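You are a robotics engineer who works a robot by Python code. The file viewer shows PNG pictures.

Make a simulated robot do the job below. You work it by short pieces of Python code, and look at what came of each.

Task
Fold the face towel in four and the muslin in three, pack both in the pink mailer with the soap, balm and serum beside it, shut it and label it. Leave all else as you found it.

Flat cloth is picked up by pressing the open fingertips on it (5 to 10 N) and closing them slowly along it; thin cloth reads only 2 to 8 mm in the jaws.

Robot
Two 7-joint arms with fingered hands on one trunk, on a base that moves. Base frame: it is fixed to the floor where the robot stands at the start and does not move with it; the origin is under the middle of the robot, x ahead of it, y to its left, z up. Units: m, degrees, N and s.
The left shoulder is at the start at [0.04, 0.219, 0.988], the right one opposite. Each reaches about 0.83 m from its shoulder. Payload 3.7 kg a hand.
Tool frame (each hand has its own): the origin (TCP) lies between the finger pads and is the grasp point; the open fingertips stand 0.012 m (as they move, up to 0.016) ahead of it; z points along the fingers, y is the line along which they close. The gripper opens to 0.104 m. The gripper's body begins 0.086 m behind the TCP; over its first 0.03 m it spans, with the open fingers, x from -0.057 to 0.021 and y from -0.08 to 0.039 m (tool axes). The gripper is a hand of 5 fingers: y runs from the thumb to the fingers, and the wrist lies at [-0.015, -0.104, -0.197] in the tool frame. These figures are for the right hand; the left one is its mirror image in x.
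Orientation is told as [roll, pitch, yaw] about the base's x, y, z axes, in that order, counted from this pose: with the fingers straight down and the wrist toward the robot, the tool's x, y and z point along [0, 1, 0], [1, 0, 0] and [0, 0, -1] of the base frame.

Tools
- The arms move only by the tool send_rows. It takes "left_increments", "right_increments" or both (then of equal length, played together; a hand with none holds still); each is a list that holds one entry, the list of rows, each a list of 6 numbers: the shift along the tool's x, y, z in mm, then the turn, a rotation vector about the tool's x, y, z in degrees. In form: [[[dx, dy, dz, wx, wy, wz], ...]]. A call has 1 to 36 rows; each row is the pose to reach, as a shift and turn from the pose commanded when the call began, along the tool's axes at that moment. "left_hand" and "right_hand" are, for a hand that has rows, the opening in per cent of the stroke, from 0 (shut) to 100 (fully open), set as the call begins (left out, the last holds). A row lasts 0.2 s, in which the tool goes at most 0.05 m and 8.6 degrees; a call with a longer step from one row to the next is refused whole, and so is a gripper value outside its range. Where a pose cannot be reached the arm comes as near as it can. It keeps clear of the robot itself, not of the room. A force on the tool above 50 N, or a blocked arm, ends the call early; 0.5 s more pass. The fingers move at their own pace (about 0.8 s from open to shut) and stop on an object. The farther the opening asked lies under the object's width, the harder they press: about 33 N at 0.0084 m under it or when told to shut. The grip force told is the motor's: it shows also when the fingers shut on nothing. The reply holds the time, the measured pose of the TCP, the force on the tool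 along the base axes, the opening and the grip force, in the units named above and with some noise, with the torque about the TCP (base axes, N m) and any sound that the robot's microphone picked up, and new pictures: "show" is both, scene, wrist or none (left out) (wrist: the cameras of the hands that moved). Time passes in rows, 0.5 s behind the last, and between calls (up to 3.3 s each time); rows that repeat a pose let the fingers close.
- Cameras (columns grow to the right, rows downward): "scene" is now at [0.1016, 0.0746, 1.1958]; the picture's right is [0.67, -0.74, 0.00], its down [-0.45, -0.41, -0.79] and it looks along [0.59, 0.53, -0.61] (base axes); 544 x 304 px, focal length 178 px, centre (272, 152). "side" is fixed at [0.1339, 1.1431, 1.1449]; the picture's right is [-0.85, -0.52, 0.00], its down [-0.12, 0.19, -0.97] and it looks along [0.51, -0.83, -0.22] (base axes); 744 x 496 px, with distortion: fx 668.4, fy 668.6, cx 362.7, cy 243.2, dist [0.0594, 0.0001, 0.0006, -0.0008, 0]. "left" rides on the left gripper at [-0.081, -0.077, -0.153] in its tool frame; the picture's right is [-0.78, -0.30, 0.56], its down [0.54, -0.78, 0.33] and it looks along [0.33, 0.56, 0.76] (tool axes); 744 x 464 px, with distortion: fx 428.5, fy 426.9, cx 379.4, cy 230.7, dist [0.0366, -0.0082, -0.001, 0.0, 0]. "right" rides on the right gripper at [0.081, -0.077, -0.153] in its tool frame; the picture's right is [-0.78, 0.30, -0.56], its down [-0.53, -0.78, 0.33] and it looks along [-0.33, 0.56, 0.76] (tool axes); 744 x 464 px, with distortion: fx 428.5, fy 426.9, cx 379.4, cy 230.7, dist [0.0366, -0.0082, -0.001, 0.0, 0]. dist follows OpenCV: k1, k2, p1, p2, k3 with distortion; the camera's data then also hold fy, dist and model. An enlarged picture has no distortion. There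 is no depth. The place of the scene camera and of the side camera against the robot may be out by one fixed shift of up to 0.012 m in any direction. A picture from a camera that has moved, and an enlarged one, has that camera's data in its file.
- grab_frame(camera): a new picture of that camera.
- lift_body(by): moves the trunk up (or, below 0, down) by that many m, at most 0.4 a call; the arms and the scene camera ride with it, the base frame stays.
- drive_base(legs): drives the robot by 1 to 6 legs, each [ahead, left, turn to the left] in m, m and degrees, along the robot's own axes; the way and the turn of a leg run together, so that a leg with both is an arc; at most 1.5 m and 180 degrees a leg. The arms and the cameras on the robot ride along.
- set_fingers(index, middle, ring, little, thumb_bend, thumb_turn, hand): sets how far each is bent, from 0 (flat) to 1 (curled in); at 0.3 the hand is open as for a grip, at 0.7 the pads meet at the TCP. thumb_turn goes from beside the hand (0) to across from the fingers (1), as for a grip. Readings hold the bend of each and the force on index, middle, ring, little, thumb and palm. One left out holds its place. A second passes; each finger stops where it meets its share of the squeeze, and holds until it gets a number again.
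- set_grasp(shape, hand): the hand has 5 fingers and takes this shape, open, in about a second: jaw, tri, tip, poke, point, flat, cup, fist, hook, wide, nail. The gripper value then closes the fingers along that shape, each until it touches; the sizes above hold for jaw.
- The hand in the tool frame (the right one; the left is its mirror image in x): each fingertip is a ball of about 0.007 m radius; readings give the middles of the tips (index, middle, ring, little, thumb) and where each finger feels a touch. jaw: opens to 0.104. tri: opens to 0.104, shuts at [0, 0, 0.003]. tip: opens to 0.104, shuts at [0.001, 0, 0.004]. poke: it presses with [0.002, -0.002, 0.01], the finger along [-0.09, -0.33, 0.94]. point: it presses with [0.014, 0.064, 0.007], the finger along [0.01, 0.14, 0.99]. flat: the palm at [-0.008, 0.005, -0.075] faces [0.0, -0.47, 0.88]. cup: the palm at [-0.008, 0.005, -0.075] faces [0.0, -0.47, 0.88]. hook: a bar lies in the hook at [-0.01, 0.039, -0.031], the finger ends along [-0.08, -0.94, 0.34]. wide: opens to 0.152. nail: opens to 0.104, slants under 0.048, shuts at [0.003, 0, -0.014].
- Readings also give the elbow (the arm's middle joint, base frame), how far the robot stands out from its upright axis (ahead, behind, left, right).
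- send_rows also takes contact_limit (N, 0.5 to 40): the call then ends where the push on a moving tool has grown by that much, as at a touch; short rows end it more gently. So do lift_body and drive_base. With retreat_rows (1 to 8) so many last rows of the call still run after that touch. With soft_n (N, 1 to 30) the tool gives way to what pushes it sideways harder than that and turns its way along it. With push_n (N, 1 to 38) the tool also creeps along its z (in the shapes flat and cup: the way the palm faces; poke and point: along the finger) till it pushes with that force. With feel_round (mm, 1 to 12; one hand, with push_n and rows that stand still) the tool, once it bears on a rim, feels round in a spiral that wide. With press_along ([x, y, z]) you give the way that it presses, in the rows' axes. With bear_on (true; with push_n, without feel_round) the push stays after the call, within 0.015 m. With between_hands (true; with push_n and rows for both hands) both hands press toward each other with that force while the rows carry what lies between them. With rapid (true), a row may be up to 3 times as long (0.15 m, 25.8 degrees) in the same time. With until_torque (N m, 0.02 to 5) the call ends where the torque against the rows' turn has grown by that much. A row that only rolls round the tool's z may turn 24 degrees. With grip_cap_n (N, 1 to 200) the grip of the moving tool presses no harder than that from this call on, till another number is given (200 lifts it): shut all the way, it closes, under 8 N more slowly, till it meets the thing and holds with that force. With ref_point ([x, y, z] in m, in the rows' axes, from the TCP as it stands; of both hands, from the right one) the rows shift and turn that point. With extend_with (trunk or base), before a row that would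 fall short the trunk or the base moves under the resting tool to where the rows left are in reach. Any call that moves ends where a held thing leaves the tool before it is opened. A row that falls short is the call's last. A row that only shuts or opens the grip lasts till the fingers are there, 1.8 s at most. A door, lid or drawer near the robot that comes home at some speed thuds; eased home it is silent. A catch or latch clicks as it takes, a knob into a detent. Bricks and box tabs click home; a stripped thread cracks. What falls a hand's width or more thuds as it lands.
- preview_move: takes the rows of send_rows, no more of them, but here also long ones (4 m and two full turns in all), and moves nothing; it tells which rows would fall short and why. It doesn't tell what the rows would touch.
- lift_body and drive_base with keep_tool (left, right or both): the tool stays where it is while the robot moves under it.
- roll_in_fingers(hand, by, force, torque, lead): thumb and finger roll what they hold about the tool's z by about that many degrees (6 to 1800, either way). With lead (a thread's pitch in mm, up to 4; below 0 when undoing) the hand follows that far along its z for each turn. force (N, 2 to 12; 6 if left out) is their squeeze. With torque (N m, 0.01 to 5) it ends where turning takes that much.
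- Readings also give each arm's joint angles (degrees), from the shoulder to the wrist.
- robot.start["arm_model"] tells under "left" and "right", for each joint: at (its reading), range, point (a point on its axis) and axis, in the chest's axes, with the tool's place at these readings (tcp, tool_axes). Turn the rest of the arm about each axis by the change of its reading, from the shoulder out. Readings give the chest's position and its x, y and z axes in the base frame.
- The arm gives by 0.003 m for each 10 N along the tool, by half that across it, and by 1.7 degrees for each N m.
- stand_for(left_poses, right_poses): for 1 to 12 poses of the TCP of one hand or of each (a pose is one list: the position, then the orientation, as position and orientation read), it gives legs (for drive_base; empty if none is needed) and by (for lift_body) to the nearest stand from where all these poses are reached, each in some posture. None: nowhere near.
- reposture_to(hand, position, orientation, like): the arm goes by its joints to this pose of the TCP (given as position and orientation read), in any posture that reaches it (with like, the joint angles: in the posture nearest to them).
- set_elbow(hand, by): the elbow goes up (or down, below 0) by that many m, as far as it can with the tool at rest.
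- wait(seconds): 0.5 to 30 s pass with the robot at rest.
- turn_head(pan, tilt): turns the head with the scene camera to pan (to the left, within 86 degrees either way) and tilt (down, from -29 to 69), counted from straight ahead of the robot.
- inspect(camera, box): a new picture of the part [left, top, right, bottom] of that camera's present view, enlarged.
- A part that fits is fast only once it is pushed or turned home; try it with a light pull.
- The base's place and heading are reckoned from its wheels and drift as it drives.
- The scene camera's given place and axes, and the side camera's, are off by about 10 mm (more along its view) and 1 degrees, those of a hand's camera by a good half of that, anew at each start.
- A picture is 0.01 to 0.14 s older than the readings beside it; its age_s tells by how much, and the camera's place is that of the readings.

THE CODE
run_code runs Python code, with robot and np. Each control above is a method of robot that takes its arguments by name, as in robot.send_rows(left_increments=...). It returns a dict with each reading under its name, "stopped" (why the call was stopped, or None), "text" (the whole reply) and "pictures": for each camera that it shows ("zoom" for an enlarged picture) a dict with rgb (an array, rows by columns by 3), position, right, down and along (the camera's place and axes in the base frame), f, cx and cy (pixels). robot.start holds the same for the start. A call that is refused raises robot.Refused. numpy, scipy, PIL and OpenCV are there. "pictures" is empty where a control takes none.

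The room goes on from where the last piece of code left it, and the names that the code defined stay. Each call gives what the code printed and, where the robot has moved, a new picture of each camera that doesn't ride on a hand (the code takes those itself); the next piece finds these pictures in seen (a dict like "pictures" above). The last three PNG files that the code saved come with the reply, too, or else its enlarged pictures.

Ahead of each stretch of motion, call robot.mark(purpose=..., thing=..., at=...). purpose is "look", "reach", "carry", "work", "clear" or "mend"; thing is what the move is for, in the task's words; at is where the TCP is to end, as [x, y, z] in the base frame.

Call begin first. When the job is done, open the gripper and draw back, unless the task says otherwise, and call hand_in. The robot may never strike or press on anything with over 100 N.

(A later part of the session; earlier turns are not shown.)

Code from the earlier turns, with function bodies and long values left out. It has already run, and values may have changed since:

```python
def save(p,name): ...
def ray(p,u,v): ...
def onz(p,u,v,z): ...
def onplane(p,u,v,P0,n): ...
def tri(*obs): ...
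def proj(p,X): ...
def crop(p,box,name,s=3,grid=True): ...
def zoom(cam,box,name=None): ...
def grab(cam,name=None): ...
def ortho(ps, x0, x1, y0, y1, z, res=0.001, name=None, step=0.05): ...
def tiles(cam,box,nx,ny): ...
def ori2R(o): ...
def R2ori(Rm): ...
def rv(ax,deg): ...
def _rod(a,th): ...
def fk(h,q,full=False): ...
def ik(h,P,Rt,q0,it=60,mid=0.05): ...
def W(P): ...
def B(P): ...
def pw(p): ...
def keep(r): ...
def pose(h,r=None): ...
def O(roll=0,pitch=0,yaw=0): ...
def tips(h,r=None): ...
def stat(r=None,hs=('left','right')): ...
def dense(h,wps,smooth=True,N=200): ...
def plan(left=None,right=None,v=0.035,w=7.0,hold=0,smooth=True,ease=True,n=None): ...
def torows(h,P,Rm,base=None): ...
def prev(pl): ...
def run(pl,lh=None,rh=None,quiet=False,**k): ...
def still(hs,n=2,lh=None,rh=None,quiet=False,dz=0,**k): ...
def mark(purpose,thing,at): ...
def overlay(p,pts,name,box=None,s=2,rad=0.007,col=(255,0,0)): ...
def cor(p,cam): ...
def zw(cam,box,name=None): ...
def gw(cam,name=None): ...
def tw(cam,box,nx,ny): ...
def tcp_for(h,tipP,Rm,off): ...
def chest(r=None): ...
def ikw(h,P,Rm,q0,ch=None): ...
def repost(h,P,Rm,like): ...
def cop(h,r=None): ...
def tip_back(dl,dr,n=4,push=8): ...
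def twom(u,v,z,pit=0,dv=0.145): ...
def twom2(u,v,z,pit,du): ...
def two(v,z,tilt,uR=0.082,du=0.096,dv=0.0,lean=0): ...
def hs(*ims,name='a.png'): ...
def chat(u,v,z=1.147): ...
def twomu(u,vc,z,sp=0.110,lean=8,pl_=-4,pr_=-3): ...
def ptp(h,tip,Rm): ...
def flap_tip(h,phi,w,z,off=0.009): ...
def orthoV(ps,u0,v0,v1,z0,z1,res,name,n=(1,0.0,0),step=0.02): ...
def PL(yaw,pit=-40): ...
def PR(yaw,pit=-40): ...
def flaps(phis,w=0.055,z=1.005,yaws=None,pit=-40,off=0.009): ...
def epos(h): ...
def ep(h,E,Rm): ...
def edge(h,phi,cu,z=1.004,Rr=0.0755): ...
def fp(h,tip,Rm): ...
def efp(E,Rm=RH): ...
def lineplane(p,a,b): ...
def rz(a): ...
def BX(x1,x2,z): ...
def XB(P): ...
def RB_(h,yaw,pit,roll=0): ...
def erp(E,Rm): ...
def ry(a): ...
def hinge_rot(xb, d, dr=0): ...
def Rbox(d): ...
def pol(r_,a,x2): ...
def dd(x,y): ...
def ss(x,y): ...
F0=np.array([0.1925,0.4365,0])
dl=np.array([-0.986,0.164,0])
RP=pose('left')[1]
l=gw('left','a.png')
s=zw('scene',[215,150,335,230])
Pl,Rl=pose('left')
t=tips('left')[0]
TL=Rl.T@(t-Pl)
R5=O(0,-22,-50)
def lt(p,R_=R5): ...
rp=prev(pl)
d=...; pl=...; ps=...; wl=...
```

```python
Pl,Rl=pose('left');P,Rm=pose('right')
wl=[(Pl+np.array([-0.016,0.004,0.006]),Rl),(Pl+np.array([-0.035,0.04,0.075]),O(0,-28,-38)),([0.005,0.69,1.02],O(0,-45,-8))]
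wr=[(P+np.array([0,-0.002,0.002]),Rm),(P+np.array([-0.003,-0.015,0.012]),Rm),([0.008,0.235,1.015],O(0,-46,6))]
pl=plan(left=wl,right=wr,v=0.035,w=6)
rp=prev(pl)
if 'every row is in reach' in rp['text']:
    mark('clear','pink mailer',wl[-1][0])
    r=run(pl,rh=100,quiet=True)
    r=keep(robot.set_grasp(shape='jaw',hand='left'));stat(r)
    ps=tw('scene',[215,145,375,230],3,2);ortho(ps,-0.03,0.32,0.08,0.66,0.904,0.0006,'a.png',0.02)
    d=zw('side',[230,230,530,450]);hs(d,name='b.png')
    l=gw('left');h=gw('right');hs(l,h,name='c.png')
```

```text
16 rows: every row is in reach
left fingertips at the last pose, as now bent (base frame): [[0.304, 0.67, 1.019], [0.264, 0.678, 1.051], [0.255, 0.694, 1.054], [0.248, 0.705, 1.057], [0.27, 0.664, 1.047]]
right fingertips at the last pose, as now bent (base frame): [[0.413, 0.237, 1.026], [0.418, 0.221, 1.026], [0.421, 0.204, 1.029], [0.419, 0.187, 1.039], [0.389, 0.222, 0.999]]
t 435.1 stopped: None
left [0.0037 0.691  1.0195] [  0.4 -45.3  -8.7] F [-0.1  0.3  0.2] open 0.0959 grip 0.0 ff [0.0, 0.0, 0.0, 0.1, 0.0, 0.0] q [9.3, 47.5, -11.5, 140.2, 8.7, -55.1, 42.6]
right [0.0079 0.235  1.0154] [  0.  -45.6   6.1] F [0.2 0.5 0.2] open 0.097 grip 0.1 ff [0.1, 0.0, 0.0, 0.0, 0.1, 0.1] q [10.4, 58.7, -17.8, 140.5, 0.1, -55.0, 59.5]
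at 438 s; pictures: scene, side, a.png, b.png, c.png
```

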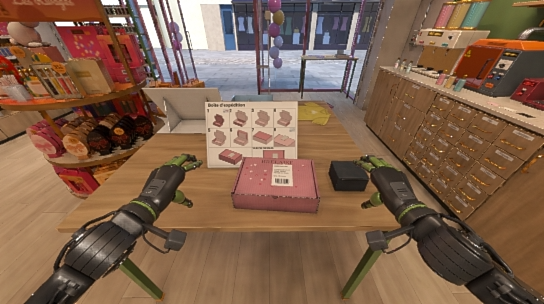

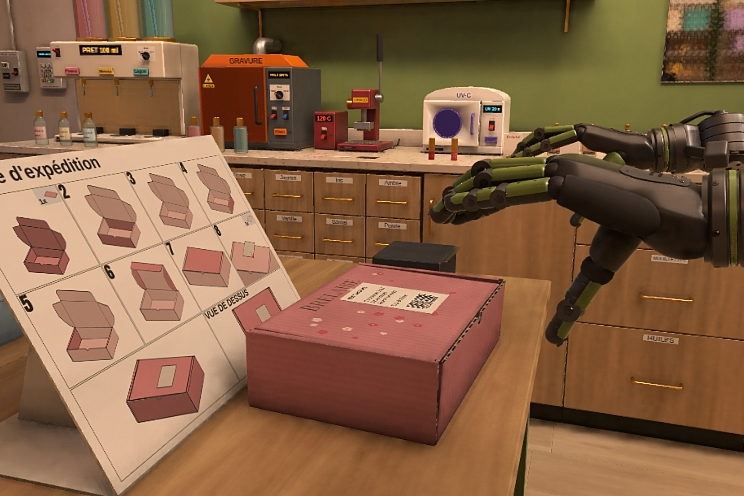

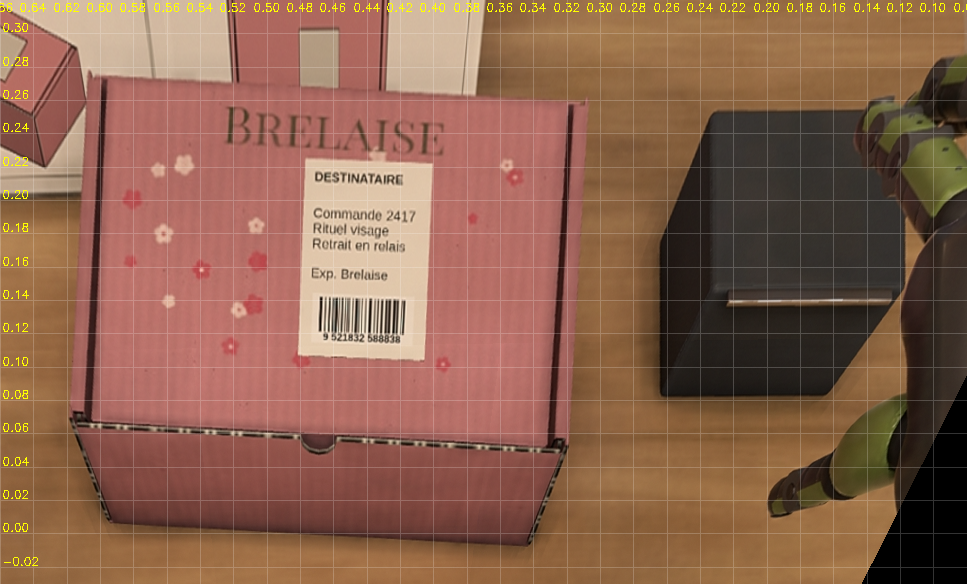

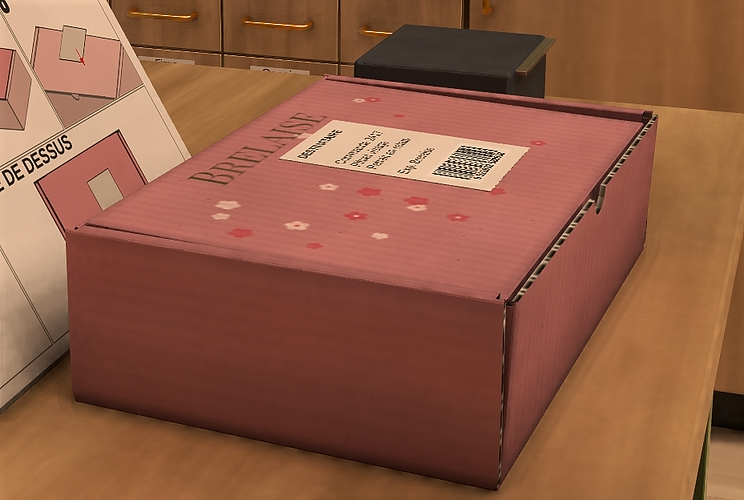

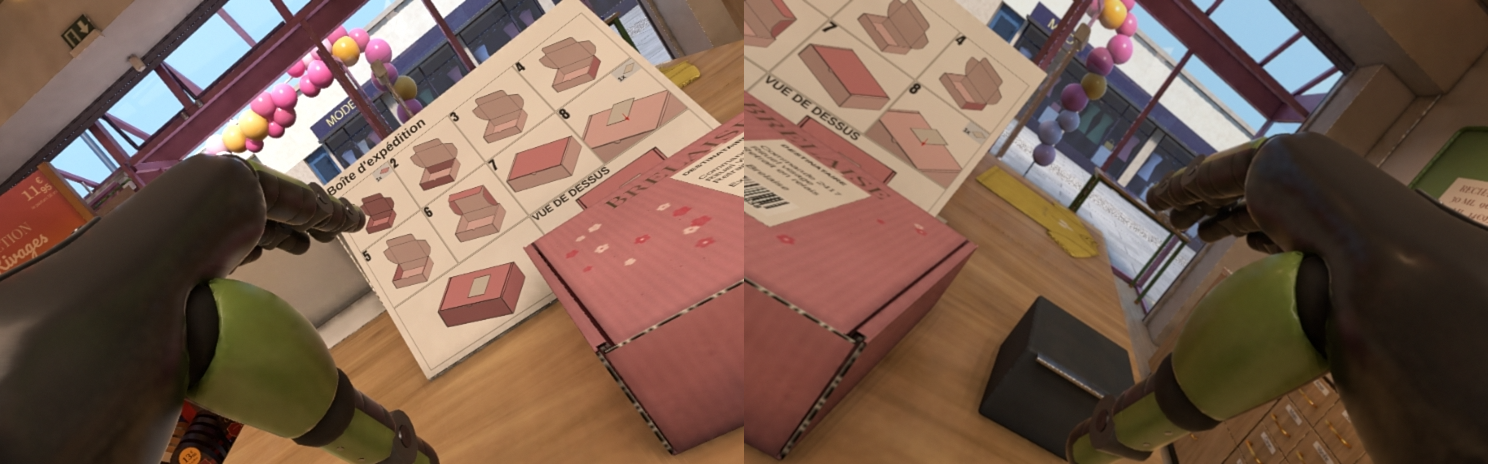

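```python
d=zw('side',[330,260,460,335]);hs(d,name='a.png')
h=zw('right',[0,110,170,260]);hs(h,name='b.png')
d2=zw('side',[400,260,530,380]);hs(d2,name='c.png')
```

```text
at 440 s; pictures: a.png, b.png, c.png
```

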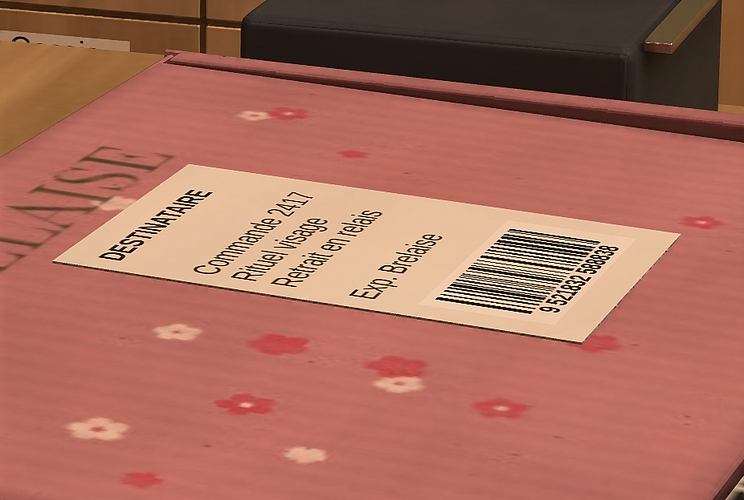

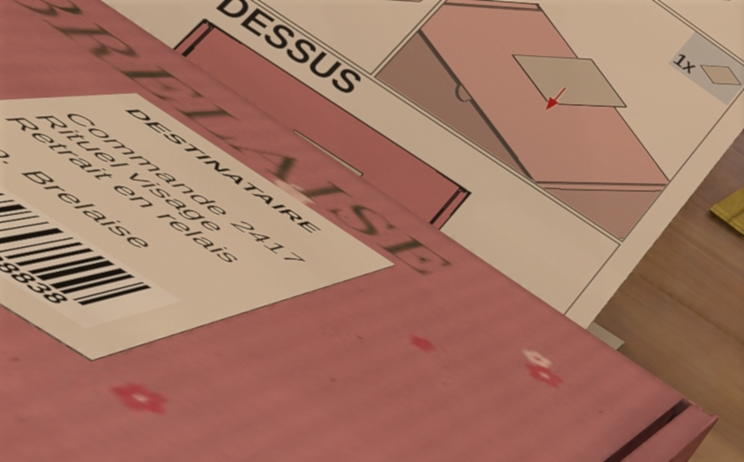

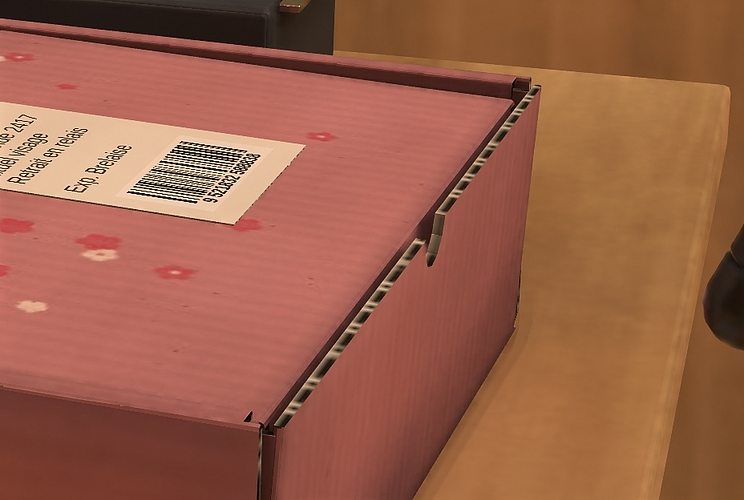

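Request:
hand_in()

```text
Handed in.
```

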